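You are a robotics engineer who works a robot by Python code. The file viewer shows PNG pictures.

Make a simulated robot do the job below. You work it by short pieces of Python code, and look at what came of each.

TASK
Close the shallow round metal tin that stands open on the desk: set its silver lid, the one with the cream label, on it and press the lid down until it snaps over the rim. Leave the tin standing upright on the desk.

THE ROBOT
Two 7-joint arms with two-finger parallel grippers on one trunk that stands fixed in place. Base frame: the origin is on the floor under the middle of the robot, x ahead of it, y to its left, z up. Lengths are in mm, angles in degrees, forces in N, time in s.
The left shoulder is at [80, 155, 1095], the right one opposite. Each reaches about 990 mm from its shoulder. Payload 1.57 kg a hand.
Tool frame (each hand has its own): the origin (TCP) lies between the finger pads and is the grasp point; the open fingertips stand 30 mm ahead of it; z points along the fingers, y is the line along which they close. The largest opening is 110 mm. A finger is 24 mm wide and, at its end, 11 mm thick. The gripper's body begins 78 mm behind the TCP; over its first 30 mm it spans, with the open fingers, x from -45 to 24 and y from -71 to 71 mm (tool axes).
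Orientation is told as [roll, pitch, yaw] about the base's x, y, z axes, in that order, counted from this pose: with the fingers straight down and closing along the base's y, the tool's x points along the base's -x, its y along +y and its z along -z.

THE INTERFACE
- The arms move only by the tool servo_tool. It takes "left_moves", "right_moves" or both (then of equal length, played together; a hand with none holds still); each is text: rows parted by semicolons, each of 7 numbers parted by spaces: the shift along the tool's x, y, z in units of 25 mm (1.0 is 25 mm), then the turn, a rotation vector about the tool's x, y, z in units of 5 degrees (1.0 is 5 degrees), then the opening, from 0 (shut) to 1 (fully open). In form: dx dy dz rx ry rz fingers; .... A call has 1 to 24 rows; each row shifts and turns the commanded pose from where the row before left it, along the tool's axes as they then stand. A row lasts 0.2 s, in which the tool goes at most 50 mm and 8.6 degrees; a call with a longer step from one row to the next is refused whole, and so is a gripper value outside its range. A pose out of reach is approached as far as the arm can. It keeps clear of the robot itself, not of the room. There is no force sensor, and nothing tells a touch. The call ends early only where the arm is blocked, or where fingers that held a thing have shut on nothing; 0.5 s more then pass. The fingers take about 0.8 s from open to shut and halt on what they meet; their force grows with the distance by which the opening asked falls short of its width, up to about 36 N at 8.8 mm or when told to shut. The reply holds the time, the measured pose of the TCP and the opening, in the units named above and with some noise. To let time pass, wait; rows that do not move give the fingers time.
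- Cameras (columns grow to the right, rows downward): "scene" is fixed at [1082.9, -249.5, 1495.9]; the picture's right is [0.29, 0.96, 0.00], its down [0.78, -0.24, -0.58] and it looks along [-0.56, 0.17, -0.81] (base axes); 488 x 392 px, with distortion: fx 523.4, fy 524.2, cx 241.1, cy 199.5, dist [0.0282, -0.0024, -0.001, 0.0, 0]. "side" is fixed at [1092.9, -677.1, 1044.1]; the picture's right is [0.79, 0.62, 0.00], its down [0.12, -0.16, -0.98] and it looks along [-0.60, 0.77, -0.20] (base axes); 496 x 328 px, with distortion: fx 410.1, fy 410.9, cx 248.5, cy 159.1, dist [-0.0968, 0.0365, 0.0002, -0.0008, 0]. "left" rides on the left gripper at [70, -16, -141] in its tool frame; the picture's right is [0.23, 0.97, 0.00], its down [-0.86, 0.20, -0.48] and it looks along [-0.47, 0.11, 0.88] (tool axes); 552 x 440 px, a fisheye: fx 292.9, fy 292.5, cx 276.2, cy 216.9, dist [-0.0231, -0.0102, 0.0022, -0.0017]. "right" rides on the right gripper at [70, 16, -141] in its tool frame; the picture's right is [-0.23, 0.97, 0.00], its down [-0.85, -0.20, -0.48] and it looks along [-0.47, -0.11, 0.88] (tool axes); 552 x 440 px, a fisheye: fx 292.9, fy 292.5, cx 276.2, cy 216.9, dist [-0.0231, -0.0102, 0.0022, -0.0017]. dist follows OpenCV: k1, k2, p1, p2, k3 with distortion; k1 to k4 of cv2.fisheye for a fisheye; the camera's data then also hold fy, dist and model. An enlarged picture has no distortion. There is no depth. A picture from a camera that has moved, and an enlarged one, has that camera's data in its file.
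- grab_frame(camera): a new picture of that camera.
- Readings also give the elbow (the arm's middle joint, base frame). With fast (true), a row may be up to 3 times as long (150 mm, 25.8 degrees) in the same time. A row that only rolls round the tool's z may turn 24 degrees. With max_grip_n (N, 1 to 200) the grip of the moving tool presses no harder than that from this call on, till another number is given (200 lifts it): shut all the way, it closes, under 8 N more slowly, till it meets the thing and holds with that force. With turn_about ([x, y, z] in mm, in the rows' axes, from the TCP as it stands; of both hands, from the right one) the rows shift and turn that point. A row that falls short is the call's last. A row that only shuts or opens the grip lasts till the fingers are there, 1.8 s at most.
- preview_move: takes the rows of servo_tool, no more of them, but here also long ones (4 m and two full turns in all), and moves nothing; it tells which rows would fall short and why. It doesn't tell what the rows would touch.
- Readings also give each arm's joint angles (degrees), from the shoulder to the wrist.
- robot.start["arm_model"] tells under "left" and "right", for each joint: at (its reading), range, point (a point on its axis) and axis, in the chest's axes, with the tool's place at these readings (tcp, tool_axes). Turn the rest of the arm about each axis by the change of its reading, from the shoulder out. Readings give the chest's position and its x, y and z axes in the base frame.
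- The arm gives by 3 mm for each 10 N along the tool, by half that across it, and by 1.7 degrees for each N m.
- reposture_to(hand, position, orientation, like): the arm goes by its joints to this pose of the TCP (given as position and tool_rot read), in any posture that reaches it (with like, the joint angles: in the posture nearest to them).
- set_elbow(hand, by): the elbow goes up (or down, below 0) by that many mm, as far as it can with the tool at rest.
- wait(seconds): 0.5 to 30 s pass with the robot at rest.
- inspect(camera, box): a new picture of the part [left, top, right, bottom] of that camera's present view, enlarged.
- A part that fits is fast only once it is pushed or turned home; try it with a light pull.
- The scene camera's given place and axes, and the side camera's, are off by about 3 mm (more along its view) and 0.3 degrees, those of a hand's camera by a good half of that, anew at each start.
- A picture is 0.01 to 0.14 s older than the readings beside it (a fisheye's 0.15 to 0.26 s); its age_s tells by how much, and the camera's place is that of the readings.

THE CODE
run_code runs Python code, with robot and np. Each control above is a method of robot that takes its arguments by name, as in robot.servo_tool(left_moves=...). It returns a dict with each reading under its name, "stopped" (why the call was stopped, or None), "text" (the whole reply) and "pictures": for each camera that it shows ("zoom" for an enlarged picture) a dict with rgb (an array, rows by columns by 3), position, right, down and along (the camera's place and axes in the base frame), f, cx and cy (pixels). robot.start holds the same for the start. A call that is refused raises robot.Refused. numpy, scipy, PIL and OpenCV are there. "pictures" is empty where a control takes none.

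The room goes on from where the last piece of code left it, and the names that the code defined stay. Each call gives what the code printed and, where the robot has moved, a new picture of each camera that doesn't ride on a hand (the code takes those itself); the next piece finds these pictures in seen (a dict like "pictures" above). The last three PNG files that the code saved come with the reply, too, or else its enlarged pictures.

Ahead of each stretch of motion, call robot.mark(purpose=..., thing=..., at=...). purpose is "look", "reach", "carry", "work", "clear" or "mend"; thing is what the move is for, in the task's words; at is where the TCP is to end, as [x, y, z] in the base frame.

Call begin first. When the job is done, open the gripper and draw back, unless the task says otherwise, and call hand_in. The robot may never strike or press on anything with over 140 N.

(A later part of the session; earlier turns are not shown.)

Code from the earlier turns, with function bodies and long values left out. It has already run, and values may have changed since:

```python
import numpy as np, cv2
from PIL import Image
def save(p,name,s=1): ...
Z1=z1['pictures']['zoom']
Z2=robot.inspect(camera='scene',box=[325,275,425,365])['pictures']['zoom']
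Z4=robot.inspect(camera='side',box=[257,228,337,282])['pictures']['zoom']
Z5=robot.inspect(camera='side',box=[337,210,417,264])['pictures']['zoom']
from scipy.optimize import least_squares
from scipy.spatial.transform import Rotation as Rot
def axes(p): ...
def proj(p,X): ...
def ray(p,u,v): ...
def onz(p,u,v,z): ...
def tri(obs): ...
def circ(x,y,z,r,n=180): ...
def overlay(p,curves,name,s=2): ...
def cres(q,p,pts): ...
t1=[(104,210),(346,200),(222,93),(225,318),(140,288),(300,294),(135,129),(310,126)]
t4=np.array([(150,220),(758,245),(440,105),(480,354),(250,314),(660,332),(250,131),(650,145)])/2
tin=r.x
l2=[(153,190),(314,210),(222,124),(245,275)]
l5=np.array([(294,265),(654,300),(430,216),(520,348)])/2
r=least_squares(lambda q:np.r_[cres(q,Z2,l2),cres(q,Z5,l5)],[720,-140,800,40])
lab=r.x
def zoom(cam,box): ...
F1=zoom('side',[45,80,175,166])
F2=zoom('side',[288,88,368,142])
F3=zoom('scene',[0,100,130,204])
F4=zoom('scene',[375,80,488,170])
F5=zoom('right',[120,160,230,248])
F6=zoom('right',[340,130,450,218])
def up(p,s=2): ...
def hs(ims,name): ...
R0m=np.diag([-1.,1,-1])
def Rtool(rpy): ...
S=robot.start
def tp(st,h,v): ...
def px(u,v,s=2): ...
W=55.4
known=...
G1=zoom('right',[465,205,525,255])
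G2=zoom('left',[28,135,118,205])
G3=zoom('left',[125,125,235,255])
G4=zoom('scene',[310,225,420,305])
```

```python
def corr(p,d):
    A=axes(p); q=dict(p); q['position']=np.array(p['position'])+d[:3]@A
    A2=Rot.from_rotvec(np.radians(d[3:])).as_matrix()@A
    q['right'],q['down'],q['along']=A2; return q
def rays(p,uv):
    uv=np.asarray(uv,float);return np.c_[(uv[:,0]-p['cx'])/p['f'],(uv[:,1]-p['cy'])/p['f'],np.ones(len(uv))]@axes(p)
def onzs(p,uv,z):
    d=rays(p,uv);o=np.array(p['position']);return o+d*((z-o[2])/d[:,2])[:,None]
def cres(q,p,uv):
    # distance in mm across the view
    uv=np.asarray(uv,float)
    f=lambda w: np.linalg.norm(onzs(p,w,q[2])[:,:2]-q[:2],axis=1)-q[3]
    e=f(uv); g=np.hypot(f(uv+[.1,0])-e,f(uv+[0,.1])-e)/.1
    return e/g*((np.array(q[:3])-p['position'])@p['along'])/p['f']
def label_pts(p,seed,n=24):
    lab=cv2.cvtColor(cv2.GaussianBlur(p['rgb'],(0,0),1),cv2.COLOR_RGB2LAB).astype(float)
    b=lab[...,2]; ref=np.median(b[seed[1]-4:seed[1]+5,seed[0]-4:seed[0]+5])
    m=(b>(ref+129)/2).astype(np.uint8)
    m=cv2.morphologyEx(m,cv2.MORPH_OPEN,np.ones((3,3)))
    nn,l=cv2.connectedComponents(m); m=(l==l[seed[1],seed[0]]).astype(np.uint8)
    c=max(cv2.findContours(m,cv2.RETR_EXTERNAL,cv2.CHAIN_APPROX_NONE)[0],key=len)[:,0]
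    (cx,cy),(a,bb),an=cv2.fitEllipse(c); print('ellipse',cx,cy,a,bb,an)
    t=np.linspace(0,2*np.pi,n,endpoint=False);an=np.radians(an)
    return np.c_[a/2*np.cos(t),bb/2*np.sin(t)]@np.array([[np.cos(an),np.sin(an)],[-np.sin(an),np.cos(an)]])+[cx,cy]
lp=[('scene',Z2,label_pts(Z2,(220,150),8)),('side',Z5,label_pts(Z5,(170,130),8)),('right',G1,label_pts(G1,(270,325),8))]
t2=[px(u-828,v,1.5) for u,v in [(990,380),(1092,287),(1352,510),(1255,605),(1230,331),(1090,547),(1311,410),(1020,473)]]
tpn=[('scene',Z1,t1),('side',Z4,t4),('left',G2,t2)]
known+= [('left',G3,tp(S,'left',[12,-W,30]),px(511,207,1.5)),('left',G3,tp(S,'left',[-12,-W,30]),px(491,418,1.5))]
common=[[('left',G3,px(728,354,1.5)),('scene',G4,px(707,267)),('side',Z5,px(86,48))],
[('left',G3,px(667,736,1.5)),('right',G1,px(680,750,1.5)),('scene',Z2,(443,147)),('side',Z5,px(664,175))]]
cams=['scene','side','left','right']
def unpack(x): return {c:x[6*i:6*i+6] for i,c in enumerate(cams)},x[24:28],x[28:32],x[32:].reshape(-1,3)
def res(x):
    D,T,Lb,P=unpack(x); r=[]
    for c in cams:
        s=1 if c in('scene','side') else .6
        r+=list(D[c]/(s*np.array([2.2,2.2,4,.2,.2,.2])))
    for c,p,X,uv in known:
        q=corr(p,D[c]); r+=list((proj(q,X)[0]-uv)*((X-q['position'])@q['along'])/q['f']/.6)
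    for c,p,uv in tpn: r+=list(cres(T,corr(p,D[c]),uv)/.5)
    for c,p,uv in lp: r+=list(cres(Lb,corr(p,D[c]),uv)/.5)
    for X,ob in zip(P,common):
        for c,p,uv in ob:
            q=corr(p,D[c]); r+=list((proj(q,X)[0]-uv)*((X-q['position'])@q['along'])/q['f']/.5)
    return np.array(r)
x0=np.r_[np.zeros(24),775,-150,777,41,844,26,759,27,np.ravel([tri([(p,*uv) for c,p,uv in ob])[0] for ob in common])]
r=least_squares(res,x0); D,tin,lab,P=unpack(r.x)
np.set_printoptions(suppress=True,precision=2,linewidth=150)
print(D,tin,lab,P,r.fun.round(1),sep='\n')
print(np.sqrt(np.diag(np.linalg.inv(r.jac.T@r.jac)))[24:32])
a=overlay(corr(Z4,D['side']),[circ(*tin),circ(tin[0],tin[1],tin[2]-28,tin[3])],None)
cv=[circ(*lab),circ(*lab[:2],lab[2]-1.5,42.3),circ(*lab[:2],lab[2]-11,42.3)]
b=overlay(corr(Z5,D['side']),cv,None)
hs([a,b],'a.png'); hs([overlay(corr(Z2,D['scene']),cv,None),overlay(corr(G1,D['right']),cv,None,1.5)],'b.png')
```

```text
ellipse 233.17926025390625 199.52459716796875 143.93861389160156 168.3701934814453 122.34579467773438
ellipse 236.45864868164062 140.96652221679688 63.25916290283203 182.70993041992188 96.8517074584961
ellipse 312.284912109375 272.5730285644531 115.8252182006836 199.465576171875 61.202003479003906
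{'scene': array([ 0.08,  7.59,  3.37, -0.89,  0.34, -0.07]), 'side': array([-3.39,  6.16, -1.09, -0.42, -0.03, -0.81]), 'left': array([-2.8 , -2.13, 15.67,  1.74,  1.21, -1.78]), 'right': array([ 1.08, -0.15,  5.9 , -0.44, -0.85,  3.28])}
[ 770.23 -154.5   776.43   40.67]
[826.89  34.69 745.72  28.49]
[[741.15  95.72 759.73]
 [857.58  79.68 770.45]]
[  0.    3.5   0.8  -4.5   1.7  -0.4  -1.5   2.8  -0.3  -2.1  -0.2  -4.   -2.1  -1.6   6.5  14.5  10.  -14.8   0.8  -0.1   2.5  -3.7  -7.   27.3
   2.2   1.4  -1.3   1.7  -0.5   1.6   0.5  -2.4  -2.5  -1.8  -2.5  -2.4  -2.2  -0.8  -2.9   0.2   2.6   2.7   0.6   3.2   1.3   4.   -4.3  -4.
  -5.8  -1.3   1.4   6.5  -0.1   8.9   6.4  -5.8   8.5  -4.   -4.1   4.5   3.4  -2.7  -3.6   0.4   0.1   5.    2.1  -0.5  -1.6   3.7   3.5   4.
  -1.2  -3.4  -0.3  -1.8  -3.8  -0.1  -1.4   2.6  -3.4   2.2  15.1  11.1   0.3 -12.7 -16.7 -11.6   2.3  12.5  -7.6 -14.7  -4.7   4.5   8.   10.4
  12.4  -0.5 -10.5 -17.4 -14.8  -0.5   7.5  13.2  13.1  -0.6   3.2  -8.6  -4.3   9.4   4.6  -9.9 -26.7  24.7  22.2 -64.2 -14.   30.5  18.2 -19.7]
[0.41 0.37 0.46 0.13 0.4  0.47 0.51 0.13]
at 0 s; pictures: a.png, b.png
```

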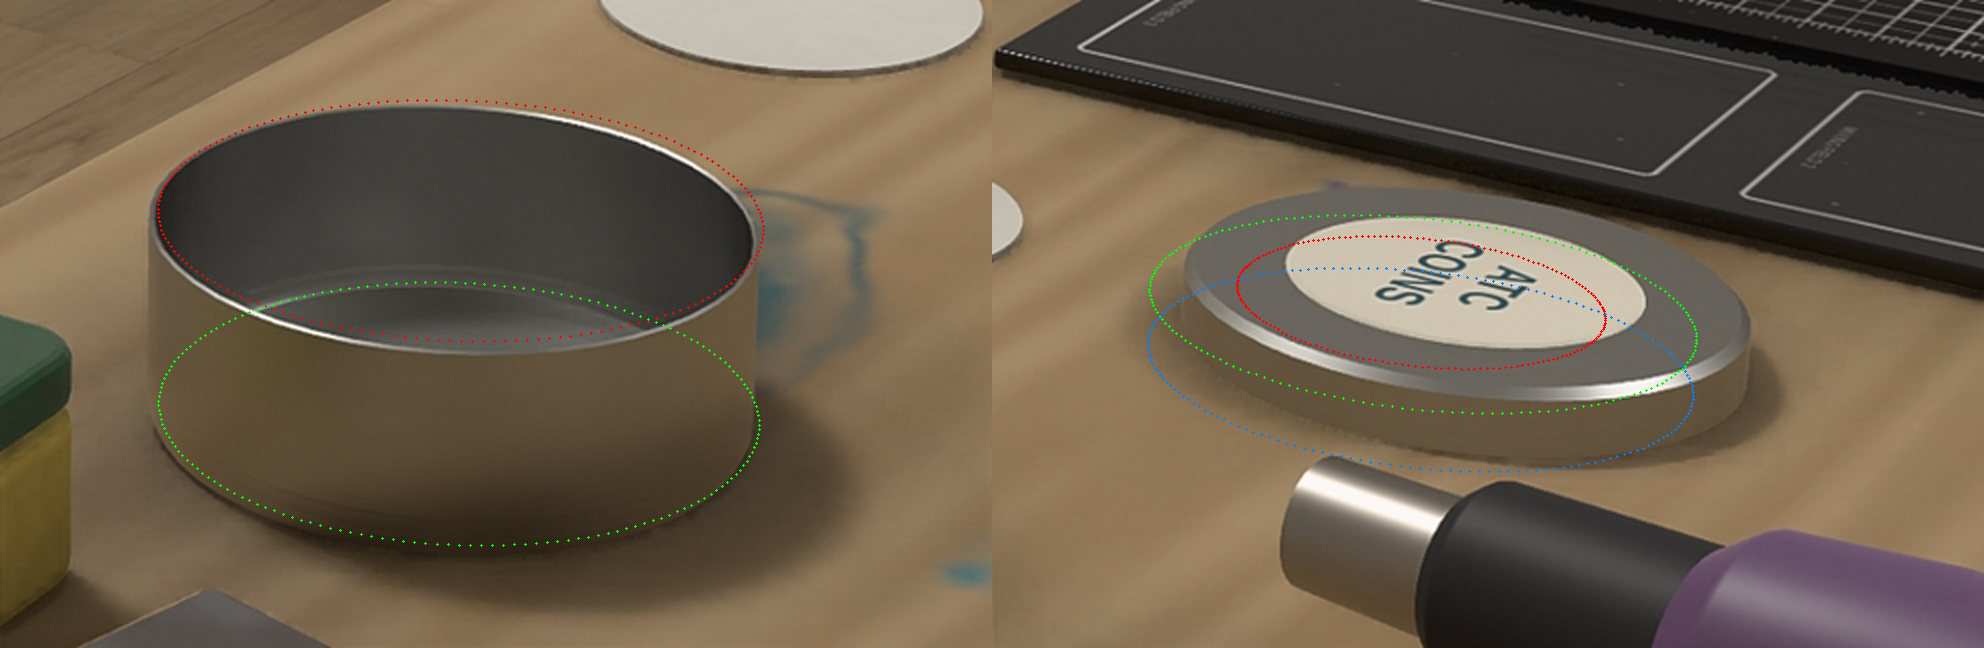

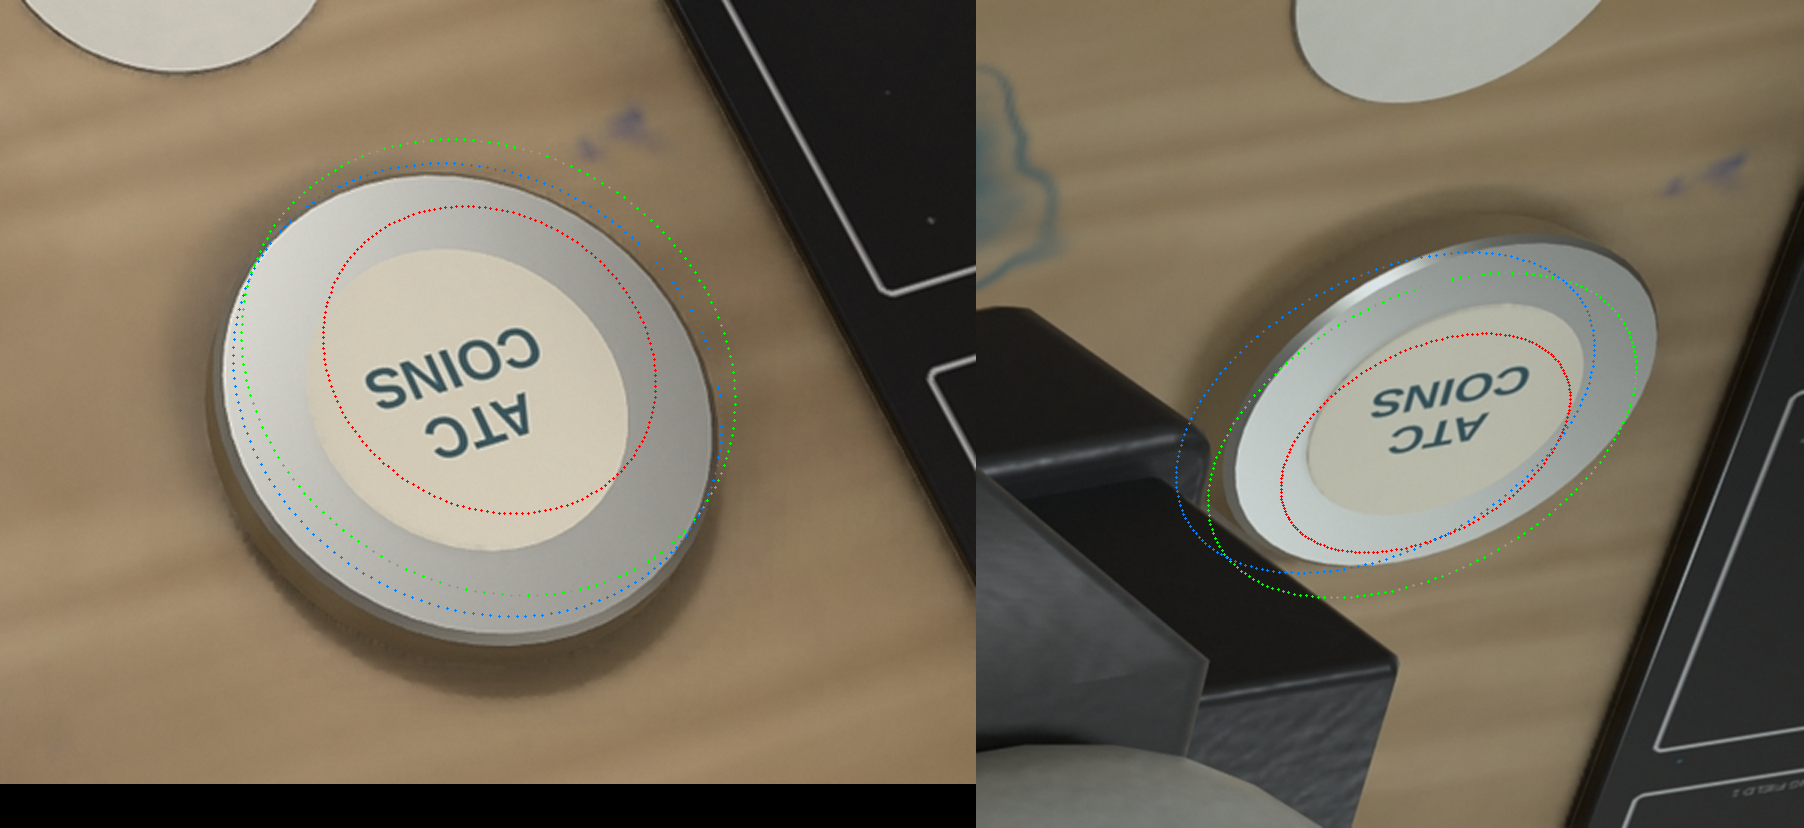

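```python
for Z in (G1,G2,G3): print({k:(v if k!='rgb' else v.shape) for k,v in Z.items()})
for ob in common:
    print([(c,onz(p,*uv,752).round(1)) for c,p,uv in ob])
for c,p,uv in lp: print(c,onzs(p,uv,759).mean(0))
for c,p,uv in tpn: print(c,onzs(p,uv,777).mean(0))
```

```text
{'position': array([ 528.3, -336.3, 1112.9]), 'right': array([ 0.23,  0.97, -0.  ]), 'down': array([ 0.86, -0.2 ,  0.48]), 'along': array([ 0.47, -0.11, -0.88]), 'f': 1277.4, 'cx': -976.0, 'cy': 195.0, 'age_s': 0.225, 'rgb': (552, 552, 3)}
{'position': array([ 600. ,  132.2, 1098.6]), 'right': array([-0.23,  0.97,  0.  ]), 'down': array([0.86, 0.2 , 0.48]), 'along': array([ 0.46,  0.11, -0.88]), 'f': 873.6, 'cx': 1081.0, 'cy': 474.4, 'age_s': 0.195, 'rgb': (552, 552, 3)}
{'position': array([ 600. ,  132.2, 1098.6]), 'right': array([-0.23,  0.97,  0.  ]), 'down': array([0.86, 0.2 , 0.48]), 'along': array([ 0.46,  0.11, -0.88]), 'f': 1084.3, 'cx': 676.8, 'cy': 394.3, 'age_s': 0.195, 'rgb': (552, 552, 3)}
[('left', array([738.7,  98.2, 752. ])), ('scene', array([741.3, 107.3, 752. ])), ('side', array([736.3, 111.6, 752. ]))]
[('left', array([844.1,  97.9, 752. ])), ('right', array([964.3, 105. , 752. ])), ('scene', array([846.5, 107.1, 752. ])), ('side', array([843.3, 111.6, 752. ]))]
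scene [844.95  26.3  759.  ]
side [841.54  27.02 759.  ]
right [839.61  22.94 759.  ]
scene [ 777.57 -150.48  777.  ]
side [ 773.74 -151.97  777.  ]
left [ 769.17 -159.31  777.  ]
at 0 s; pictures: none, as the robot has not moved
```

```python
common[1].pop(1)
common.append([('right',G1,px(817,397,1.5)),('scene',Z2,(465,188)),('side',Z5,px(751,194))])
x0=np.r_[np.zeros(24),775,-150,777,41,844,26,759,27,np.ravel([tri([(p,*uv) for c,p,uv in ob])[0] for ob in common])]
r=least_squares(res,x0); D,tin,lab,P=unpack(r.x); xs=r.x
print(D,tin,lab,P,r.fun.round(1),sep='\n')
print(np.sqrt(np.diag(np.linalg.inv(r.jac.T@r.jac)))[24:32])
a=overlay(corr(Z4,D['side']),[circ(*tin),circ(tin[0],tin[1],tin[2]-28,tin[3])],None)
cv=[circ(*lab),circ(*lab[:2],lab[2]-1.8,43),circ(*lab[:2],lab[2]-11,43)]
b=overlay(corr(Z5,D['side']),cv,None)
hs([a,b],'a.png'); hs([overlay(corr(Z2,D['scene']),cv,None),overlay(corr(G1,D['right']),cv,None,1.5)],'b.png')
```

```text
{'scene': array([-1.21, -1.38, -0.  , -0.11,  0.26, -0.2 ]), 'side': array([-1.07,  0.62, -1.74, -0.  ,  0.12, -0.07]), 'left': array([ 2.72,  0.58,  2.13,  0.05, -0.08, -0.  ]), 'right': array([ 1.4 ,  0.26,  1.87,  0.04,  0.01, -0.08])}
[ 771.87 -153.62  776.47   41.06]
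[840.85  22.   759.44  27.1 ]
[[738.15 102.02 754.01]
 [843.45 101.93 753.61]
 [858.92 101.58 753.93]]
[-0.6 -0.6 -0.  -0.5  1.3 -1.  -0.5  0.3 -0.4 -0.   0.6 -0.3  2.1  0.4  0.9  0.4 -0.6 -0.   1.1  0.2  0.8  0.3  0.1 -0.7  1.5 -0.3 -1.6 -0.  -0.9
  0.4  1.7 -0.5 -0.4 -0.1 -0.4 -0.1  0.3 -0.4 -1.3 -0.   1.5  0.3 -0.9 -0.2 -0.4  0.8  0.2 -0.8  0.6  0.4 -0.2 -0.4  0.5  0.7  0.3  0.5  0.8 -0.6
 -0.5  0.2 -0.3 -0.4  0.7 -0.1  0.  -0.2 -0.1 -0.5  0.5 -0.3  0.   0.2 -0.1 -0.2 -0.3  0.1  0.6 -0.2  0.6  0.4 -0.5  0.5  0.3  0.4  0.3  0.2  0.1
  0.1  0.1  0.2  0.4  0.3  0.4  0.4  0.4  0.3  0.5  0.4 -0.4 -0.6 -0.8 -0.5 -0.4 -0.5 -0.4 -0.3 -0.1 -0.5 -0.1 -0.1  0.6 -0.1  0.1  0.7  0.4  0.4
 -1.2  0.3  0.1  0.1 -0.3 -0.2  0.3  0.2]
[0.4  0.37 0.46 0.13 0.39 0.48 0.55 0.12]
at 0 s; pictures: a.png, b.png
```

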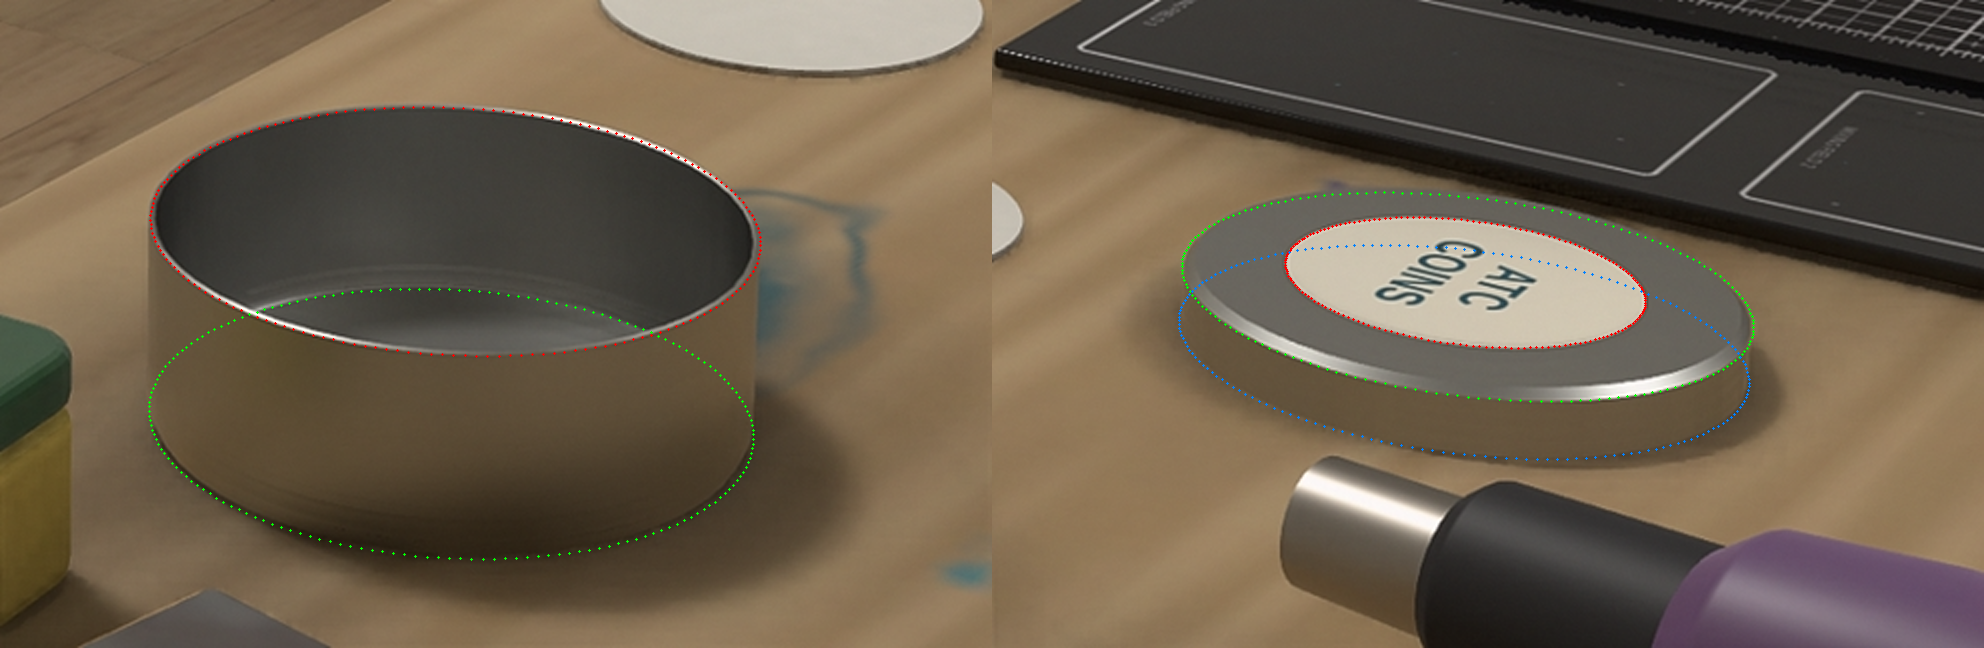

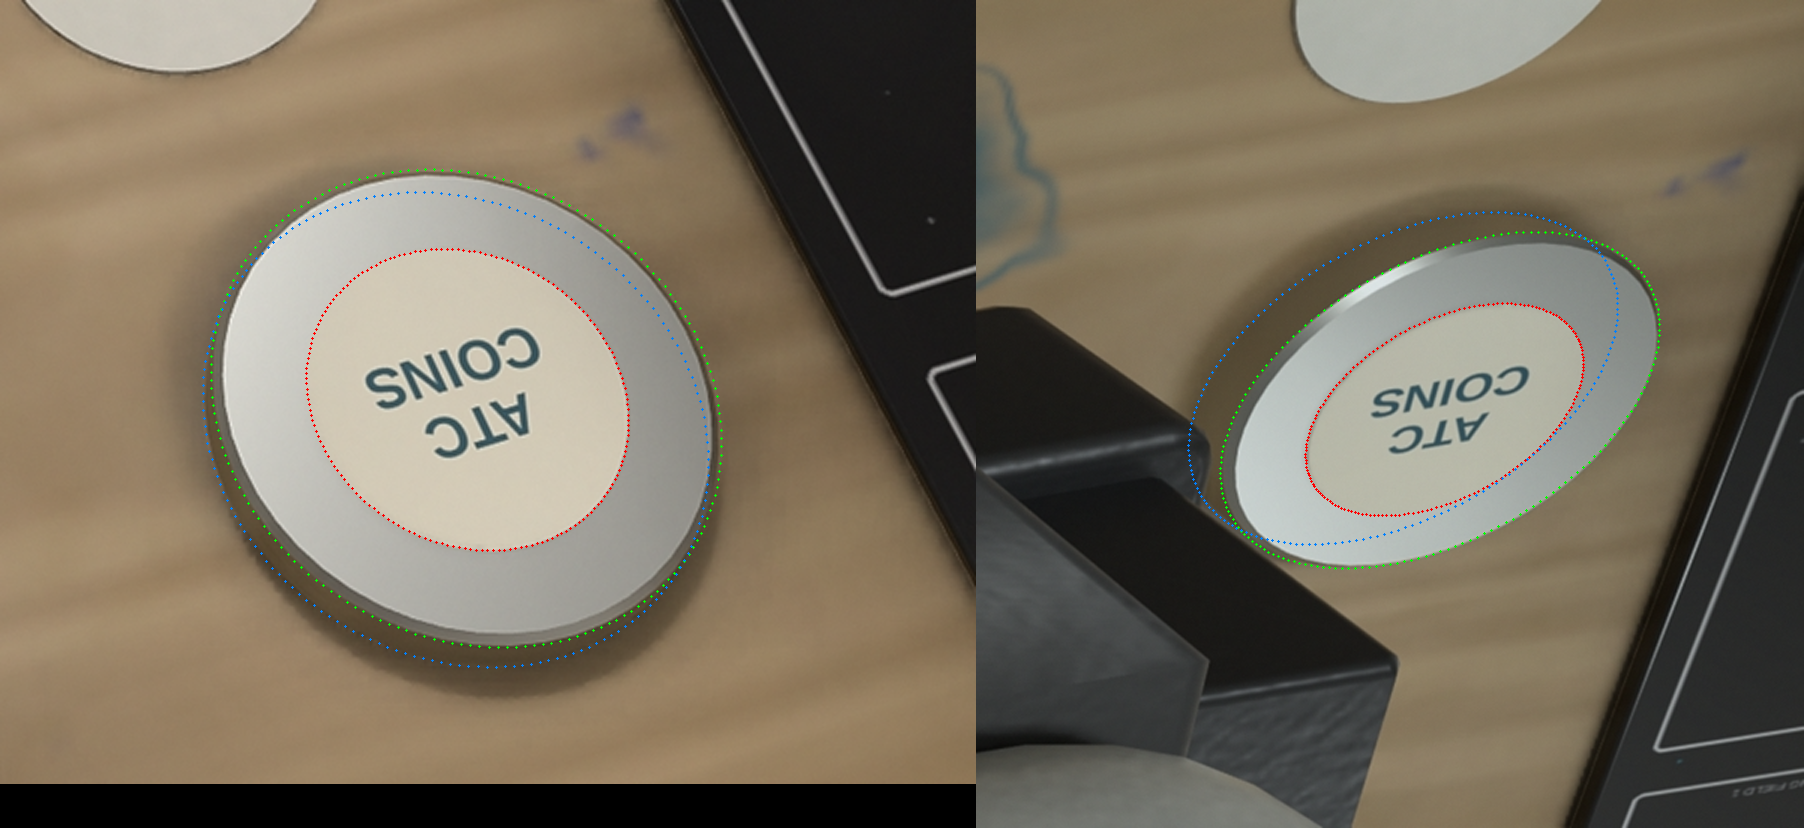

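```python
from scipy.spatial.transform import Slerp
cmd={'p':np.array(S['right_position'],float),'R':Rtool(S['right_tool_rot']),'g':1.0}
def rows_for(path,start=None):
    st=start or cmd; p,R=st['p'],st['R']; out=[]
    for q,Q,g in path:
        d=R.T@(q-p)/25; w=np.degrees(Rot.from_matrix(R.T@Q).as_rotvec())/5
        out.append(' '.join('%.4f'%v for v in [*d,*w,g])); p,R=q,Q
    return '; '.join(out)
def ease(n): 
    t=np.arange(1,n+1)/n; return 3*t**2-2*t**3
def bez(ctrl,R1,g1,n,start=None,rs=1.0):
    st=start or cmd; C=[st['p']]+[np.array(c,float) for c in ctrl]; sl=Slerp([0,1],Rot.from_matrix([st['R'],R1])); out=[]
    for s in ease(n):
        Q=C
        while len(Q)>1: Q=[(1-s)*a+s*b for a,b in zip(Q[:-1],Q[1:])]
        out.append((Q[0],sl(min(1,s/rs)).as_matrix(),g1))
    return out
desk=748.8
def grasp_pose(lean,yaw,clear=1.5,back=2.0):
    R=Rtool([0,-lean,yaw]); u=np.array([np.cos(np.radians(yaw)),np.sin(np.radians(yaw)),0])
    tip=np.array([lab[0],lab[1],desk+clear+12*np.sin(np.radians(lean))])+back*u
    return tip-30*R[:,2],R
for lean in (0,7,9,10,11,12,14):
    g,R=grasp_pose(lean,13)
    path=bez([g+[-40,-60,130],g+[0,0,25]],R,.95,14)+[(g,R,.95)]
    o=robot.preview_move(right_moves=rows_for(path)); print(lean,g,R[:,2],o['text'],'\n')
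```

```text
0 [842.8   22.45 780.3 ] [ 0.  0. -1.] right hand would fall short: row 10, 11, 12, 13, 14, 15 (row 10: the arm is stretched; short by 12.0 mm and 0.0 degrees; no clear posture reaches the last pose from here; it does with the tool turned by [7.0, -29.0, 0.0] degrees about the base axes) 

7 [839.24  21.63 781.54] [ 0.12  0.03 -0.99] right hand would fall short: row 13, 14, 15 (row 13: the arm is stretched; short by 10.0 mm and 1.0 degrees; no clear posture reaches the last pose from here; it does with the tool turned by [25.0, -16.0, 3.0] degrees about the base axes) 

9 [838.23  21.4  781.81] [ 0.15  0.04 -0.99] every row is in reach 

10 [837.72  21.28 781.93] [ 0.17  0.04 -0.98] every row is in reach 

11 [837.22  21.16 782.04] [ 0.19  0.04 -0.98] every row is in reach 

12 [836.72  21.05 782.14] [ 0.2   0.05 -0.98] every row is in reach 

14 [835.73  20.82 782.31] [ 0.24  0.05 -0.97] every row is in reach
at 0 s; pictures: scene, side
```

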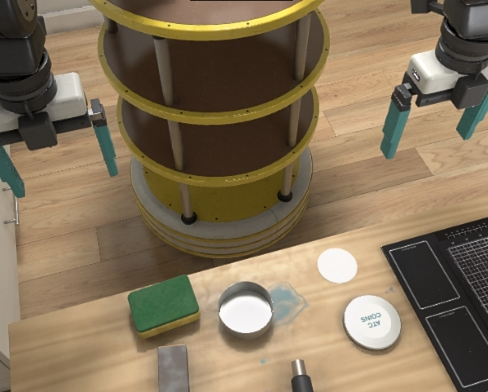

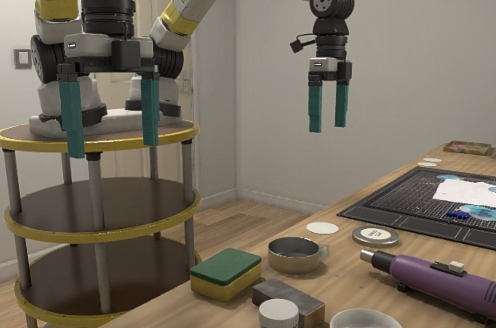

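```python
def go(path,**kw):
    global st
    o=robot.servo_tool(right_moves=rows_for(path),**kw)
    cmd['p'],cmd['R'],cmd['g']=path[-1]; st=o
    print('stopped',o['stopped'],'t',o['time_s'],'cmd',cmd['p'],'pos',o['right_position'],o['right_tool_rot'],'open',o['right_opening'],o['right_joint angles'],o['right_elbow'])
    if o['stopped']: print(o['text'])
    return o
g,Rg=grasp_pose(12,13)
path=bez([g+[-25,-25,130],g+[0,0,20]],Rg,.93,18,rs=.85)
pp=np.array([cmd['p']]+[q[0] for q in path]); print(np.linalg.norm(np.diff(pp,axis=0),axis=1))
pv=robot.preview_move(right_moves=rows_for(path))['text']; print(pv)
if 'every row' in pv and np.linalg.norm(np.diff(pp,axis=0),axis=1).max()<50:
    robot.mark(purpose='reach',thing='silver lid with the cream label',at=[float(v) for v in g])
    o=go(path); print(o['pictures'].keys())
    H=robot.grab_frame(camera='right')['pictures']['right']; save(H,'c.png',1.5)
    A1=zoom('side',[332,196,422,256]); A2=zoom('scene',[315,265,435,361])
    def fing(st,w=None):
        w=(st['right_opening']/2+.4) if w is None else w; out=[]
        for s in (-1,1):
            pts=[[x,s*w,30] for x in np.linspace(-12,12,13)]+[[x,s*w,z] for x in(-12,12) for z in np.linspace(0,30,13)]
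            out+= [tp(st,'right',p) for p in pts]
        return np.array(out)
    overlay(corr(A1,D['side']),[circ(*lab),fing(st)],'a.png');overlay(corr(A2,D['scene']),[circ(*lab),fing(st)],'b.png')
```

```text
[ 7.31 20.49 31.19 39.14 44.31 46.82 46.93 45.03 41.56 37.02 31.91 26.7  21.74 17.27 13.28  9.6   5.95  2.07]
every row is in reach
stopped None t 4.7 cmd [836.72  21.05 802.14] pos [836.4, 20.8, 804.4] [-0.1, -11.9, 12.8] open 102.0 [-12.6, 77.7, -0.8, 39.1, -10.1, 53.4, 4.1] [463.3, -77.1, 1157.0]
dict_keys([])
at 5 s; pictures: scene, side, c.png, a.png, b.png
```

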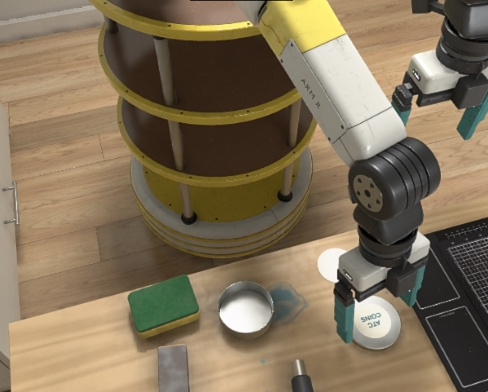

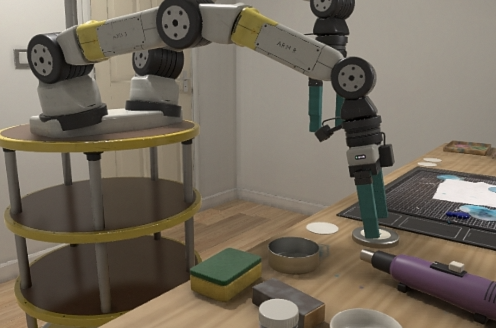

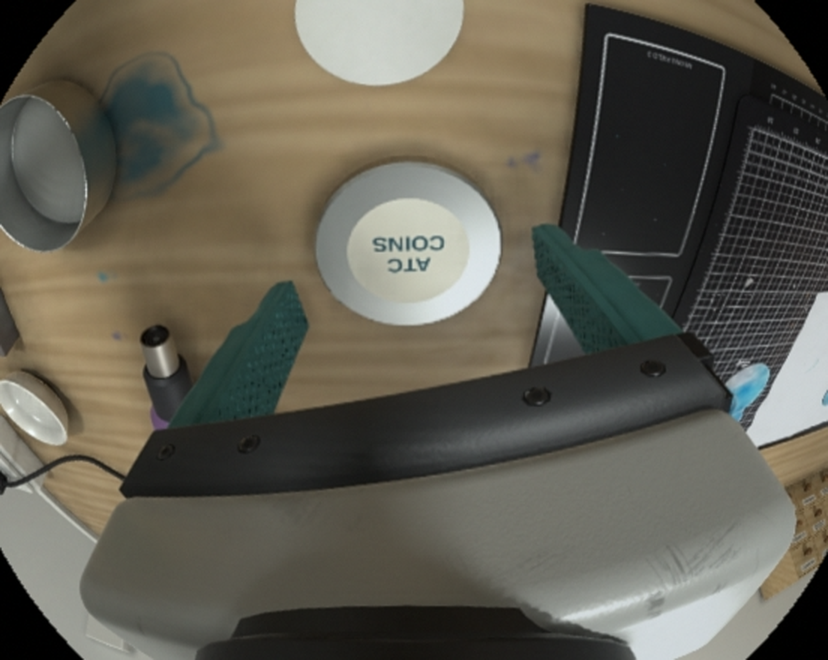

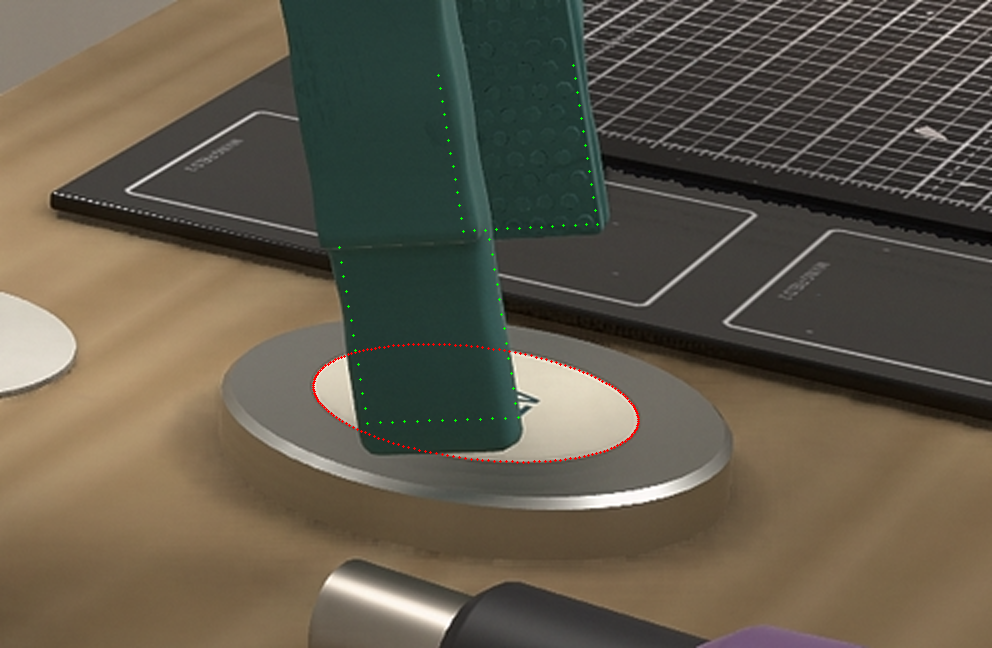

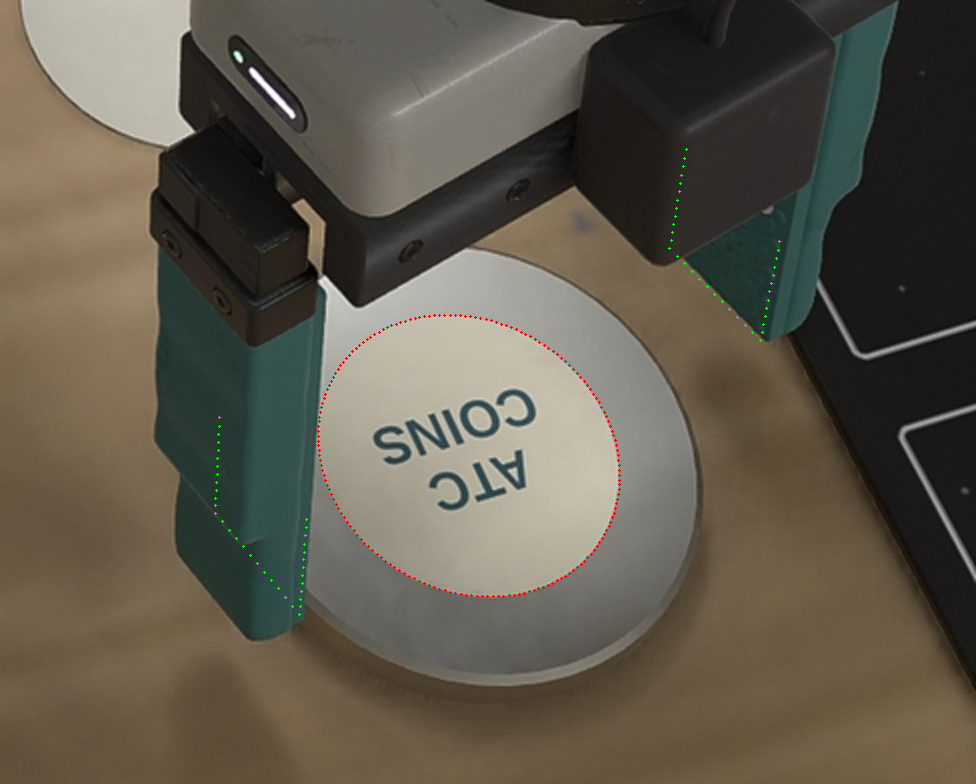

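```python
st1=st
w=st['right_opening']/2+.4
known+=[('side',A1,tp(st,'right',[-12,w,30]),px(602,233)),('scene',A2,tp(st,'right',[-12,w,30]),px(766,342)),('scene',A2,tp(st,'right',[-12,-w,30]),px(301,622))]
H1=zoom('right',[170,70,380,270])
print({k:(v if k!='rgb' else v.shape) for k,v in H1.items()}, tp(st,'right',[70,16,-141]))
sd=proj(corr(H1,D['right']),[lab[0]-19,lab[1],lab[2]])[0].astype(int)
lp.append(('right',H1,label_pts(H1,tuple(sd),8)))
r=least_squares(res,xs); D,tin,lab,P=unpack(r.x); xs=r.x
print(D,tin,lab,P,r.fun.round(1),sep='\n')
overlay(corr(H1,D['right']),[circ(*lab),fing(st),circ(*lab[:2],lab[2]-1.8,42.6),circ(*lab[:2],lab[2]-10.7,42.6)],'a.png');
for i in range(3):
    o=robot.grab_frame(camera='right'); print(o['pictures']['right']['position'], o.get('right_position'))
```

```text
{'position': array([737. ,  14.4, 927.3]), 'right': array([0.  , 1.  , 0.05]), 'down': array([ 0.76, -0.03,  0.65]), 'along': array([ 0.65,  0.03, -0.76]), 'f': 660.8, 'cx': 279.3, 'cy': 405.7, 'age_s': 0.228, 'rgb': (552, 552, 3)} [737.66  15.03 927.91]
ellipse 270.142333984375 290.4311218261719 161.93307495117188 185.91891479492188 85.68089294433594
{'scene': array([-1.31,  0.32,  1.04, -0.27,  0.26, -0.24]), 'side': array([-2.33,  1.48,  0.03, -0.08,  0.04, -0.13]), 'left': array([ 2.71,  0.56,  2.3 , -0.01, -0.03, -0.05]), 'right': array([ 1.86,  0.89,  2.5 , -0.01,  0.02,  0.05])}
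[ 771.07 -153.7   776.65   41.01]
[839.77  21.53 759.4   27.02]
[[737.55 101.68 754.33]
 [842.68 101.46 753.77]
 [857.99 101.16 753.79]]
[-0.6  0.1  0.3 -1.3  1.3 -1.2 -1.1  0.7  0.  -0.4  0.2 -0.7  2.1  0.4  1.  -0.1 -0.2 -0.4  1.4  0.7  1.  -0.1  0.1  0.4  1.1 -0.2 -1.7  0.1 -0.9
  0.5  2.3 -0.4  0.1  0.1  0.1  0.  -0.1  0.3 -1.5  0.6  2.2  0.5 -0.2  0.1  0.4  1.  -0.8 -1.9 -0.4 -0.6 -0.5 -1.3  0.2  0.   0.5  0.8  1.  -0.2
  0.2 -2.7 -0.5  0.4  0.6 -1.1 -0.6  0.2 -0.2 -0.3  0.7 -0.1  0.  -0.2  0.  -0.7  0.5 -0.3  0.1  0.2 -0.  -0.3 -0.3 -0.1  0.8 -0.1  0.5  0.4 -0.5
  0.6  0.4  0.1 -0.1  0.   0.2  0.5  0.7  0.7  0.2 -0.1  0.   0.6  0.7  0.8  1.1  0.4 -0.2 -0.4 -0.8 -0.7 -0.7 -0.7 -0.5 -0.2 -1.2 -0.5  0.4  0.9
  0.8  0.3 -0.7 -1.3 -0.2 -0.6  0.1 -0.   0.6 -0.1 -0.   0.6  0.5  0.4 -1.1  0.2  0.4  0.3 -0.3 -0.3  0.1  0.6]
[737.   14.4 927.3] None
[737.   14.4 927.3] None
[737.   14.4 927.3] None
at 5 s; pictures: a.png
```

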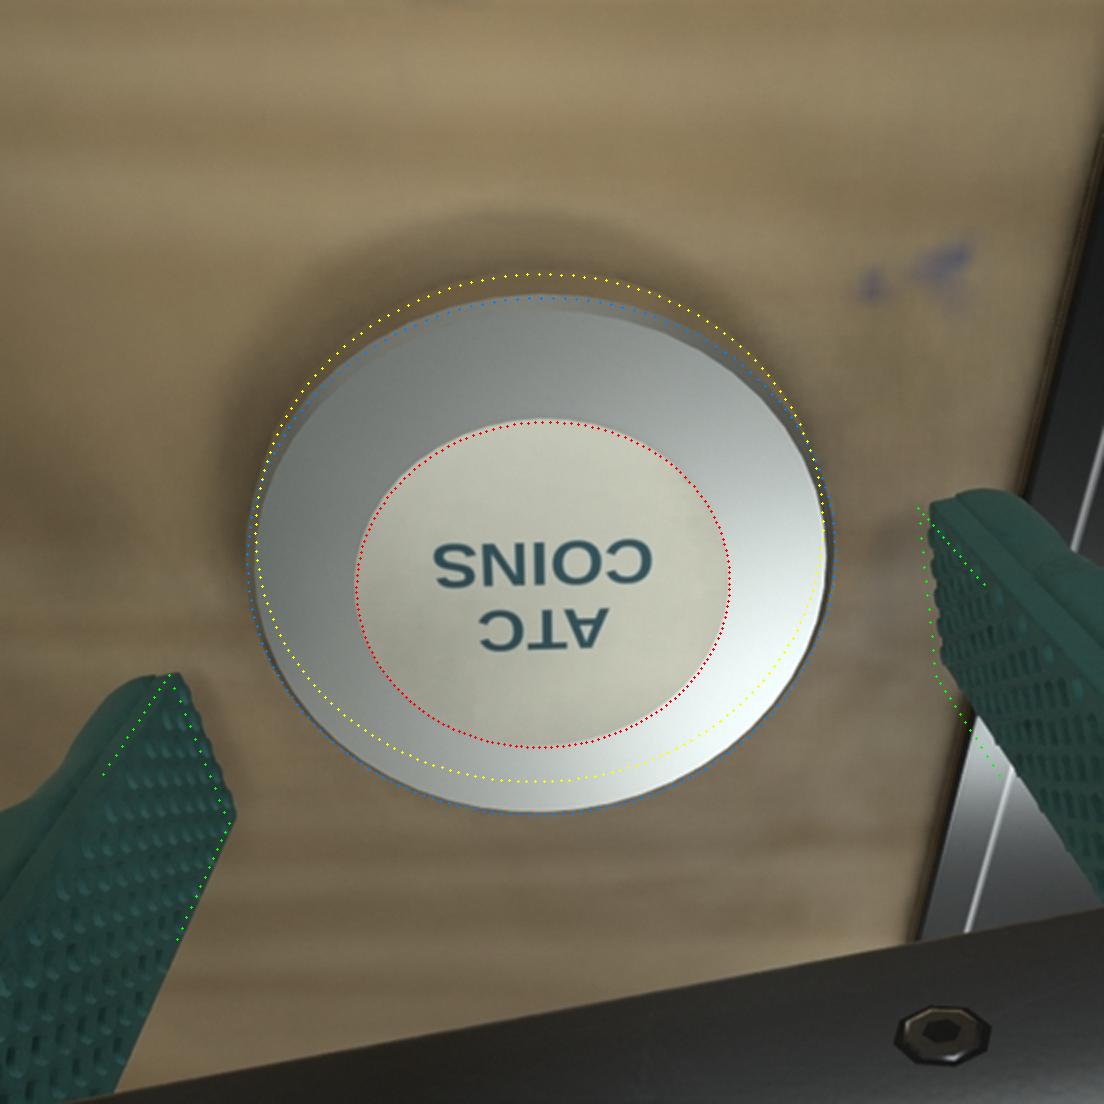

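```python
tgt=cmd['p']+[-0.2,0.2,-21.0]
robot.mark(purpose='reach',thing='silver lid with the cream label',at=[float(v) for v in tgt])
path=bez([tgt],Rg,.93,5)
path+=[(tgt,Rg,0.70)]*2
o=go(path)
H2=zoom('right',[170,90,380,290]);A3=zoom('side',[332,200,422,260]); A4=zoom('scene',[315,275,435,371])
overlay(corr(A3,D['side']),[circ(*lab),fing(st)],'a.png');overlay(corr(A4,D['scene']),[circ(*lab),fing(st)],'b.png');overlay(corr(H2,D['right']),[circ(*lab),fing(st)],'c.png');
```

```text
stopped None t 6.7 cmd [836.52  21.25 781.14] pos [835.2, 21.1, 783.0] [-0.1, -11.8, 12.8] open 86.0 [-12.5, 79.6, -0.9, 38.2, -10.1, 52.3, 4.2] [463.6, -76.6, 1140.7]
at 7 s; pictures: scene, side, a.png, b.png, c.png
```

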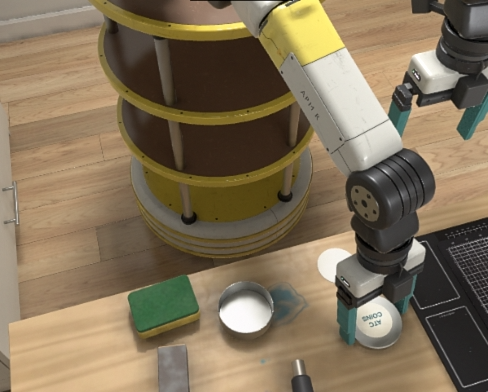

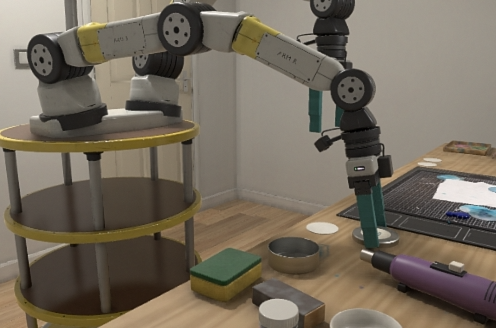

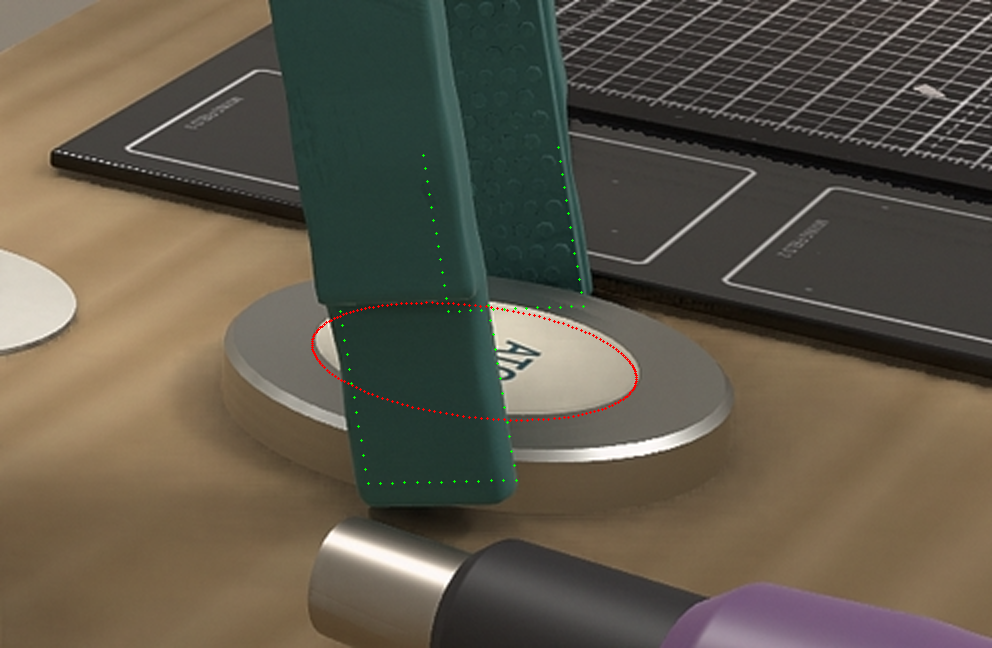

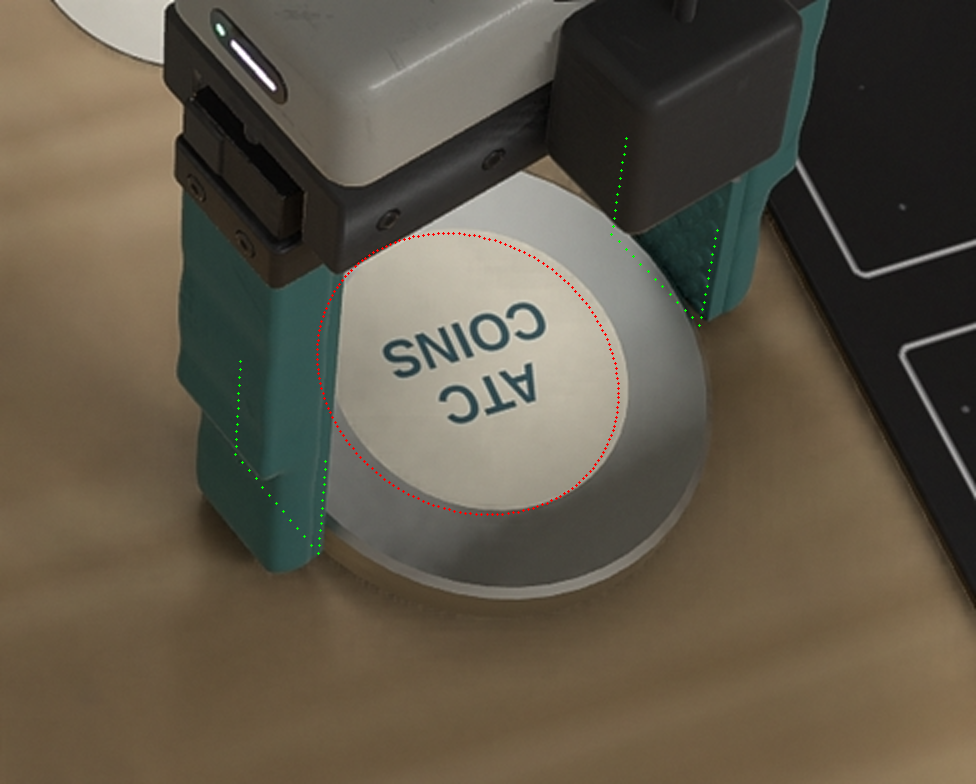

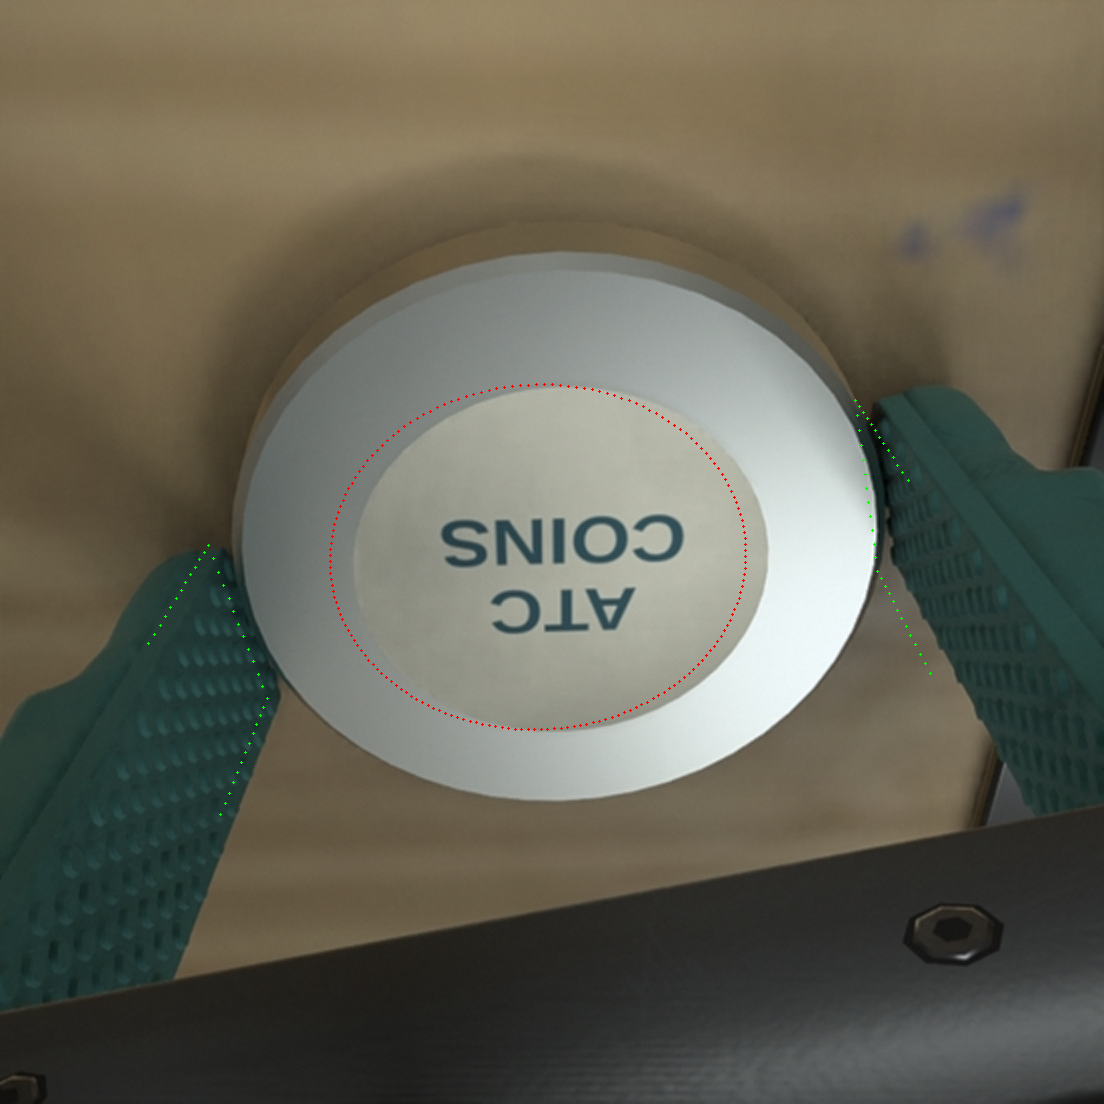

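```python
print('nozzle',tri([(corr(Z5,D['side']),*px(300,520)),(corr(dict(Z1,f=523.4,cx=241.1,cy=199.5),D['scene']),298,361)]))
l_now=np.array([840.1,23.6])
sh=np.r_[np.array([771.4,-153.7])-l_now,776.6+6-748.8]
p0=cmd['p'].copy(); tgt=p0+sh
path=bez([p0+[0,0,55],p0+[-25,-15,62],tgt+[0,0,32],tgt],Rg,.66,16)
for q in path: print(q[0]-p0, 'lid bottom',round(748.8+q[0][2]-p0[2],1),'dist to tin',np.linalg.norm((q[0]-tgt)[:2]).round(1))
pv=robot.preview_move(right_moves=rows_for(path))['text']; print(pv)
if 'every row' in pv:
    robot.mark(purpose='carry',thing='silver lid onto the round tin',at=[float(v) for v in tgt+[0,0,-9]])
    o=go(path)
    def shots():
        return zoom('side',[255,218,339,274]),zoom('scene',[195,265,299,349]),zoom('right',[190,95,370,255]),zoom('left',[20,135,100,215])
    B=shots()
    save(B[0],'a.png',2);save(B[1],'b.png',2);hs([up(B[2],1.7),up(B[3],1.7)],'c.png')
```

```text
nozzle (array([ 867.54, -108.14,  773.07]), [np.float64(1.7923302366840683), np.float64(1.7923302366839333)])
[-0.02 -0.01  2.43] lid bottom 751.2 dist to tin 190.1
[-0.27 -0.21  8.94] lid bottom 757.7 dist to tin 189.9
[-1.25 -1.15 17.99] lid bottom 766.8 dist to tin 188.6
[-3.53 -3.95 27.98] lid bottom 776.8 dist to tin 185.2
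[ -7.59 -10.17  37.54] lid bottom 786.3 dist to tin 178.0
[-13.66 -21.34  45.68] lid bottom 794.5 dist to tin 165.4
[-21.58 -38.4   51.78] lid bottom 800.6 dist to tin 146.7
[-30.84 -61.03  55.56] lid bottom 804.4 dist to tin 122.3
[-40.58 -87.43  56.98] lid bottom 805.8 dist to tin 94.2
[ -49.79 -114.61   56.15] lid bottom 805.0 dist to tin 65.5
[ -57.55 -139.09   53.34] lid bottom 802.1 dist to tin 39.8
[ -63.22 -157.99   49.01] lid bottom 797.8 dist to tin 20.1
[ -66.66 -169.95   43.88] lid bottom 792.7 dist to tin 7.6
[ -68.24 -175.6    38.91] lid bottom 787.7 dist to tin 1.8
[ -68.67 -177.18   35.21] lid bottom 784.0 dist to tin 0.1
[ -68.7 -177.3   33.8] lid bottom 782.6 dist to tin 0.0
every row is in reach
stopped None t 10.7 cmd [ 767.82 -156.05  814.94] pos [765.1, -156.6, 817.2] [-0.1, -11.8, 12.8] open 86.0 [1.7, 58.0, 0.1, 75.2, -10.8, 35.2, -7.1] [430.8, -190.9, 1266.3]
at 11 s; pictures: scene, side, a.png, b.png, c.png
```

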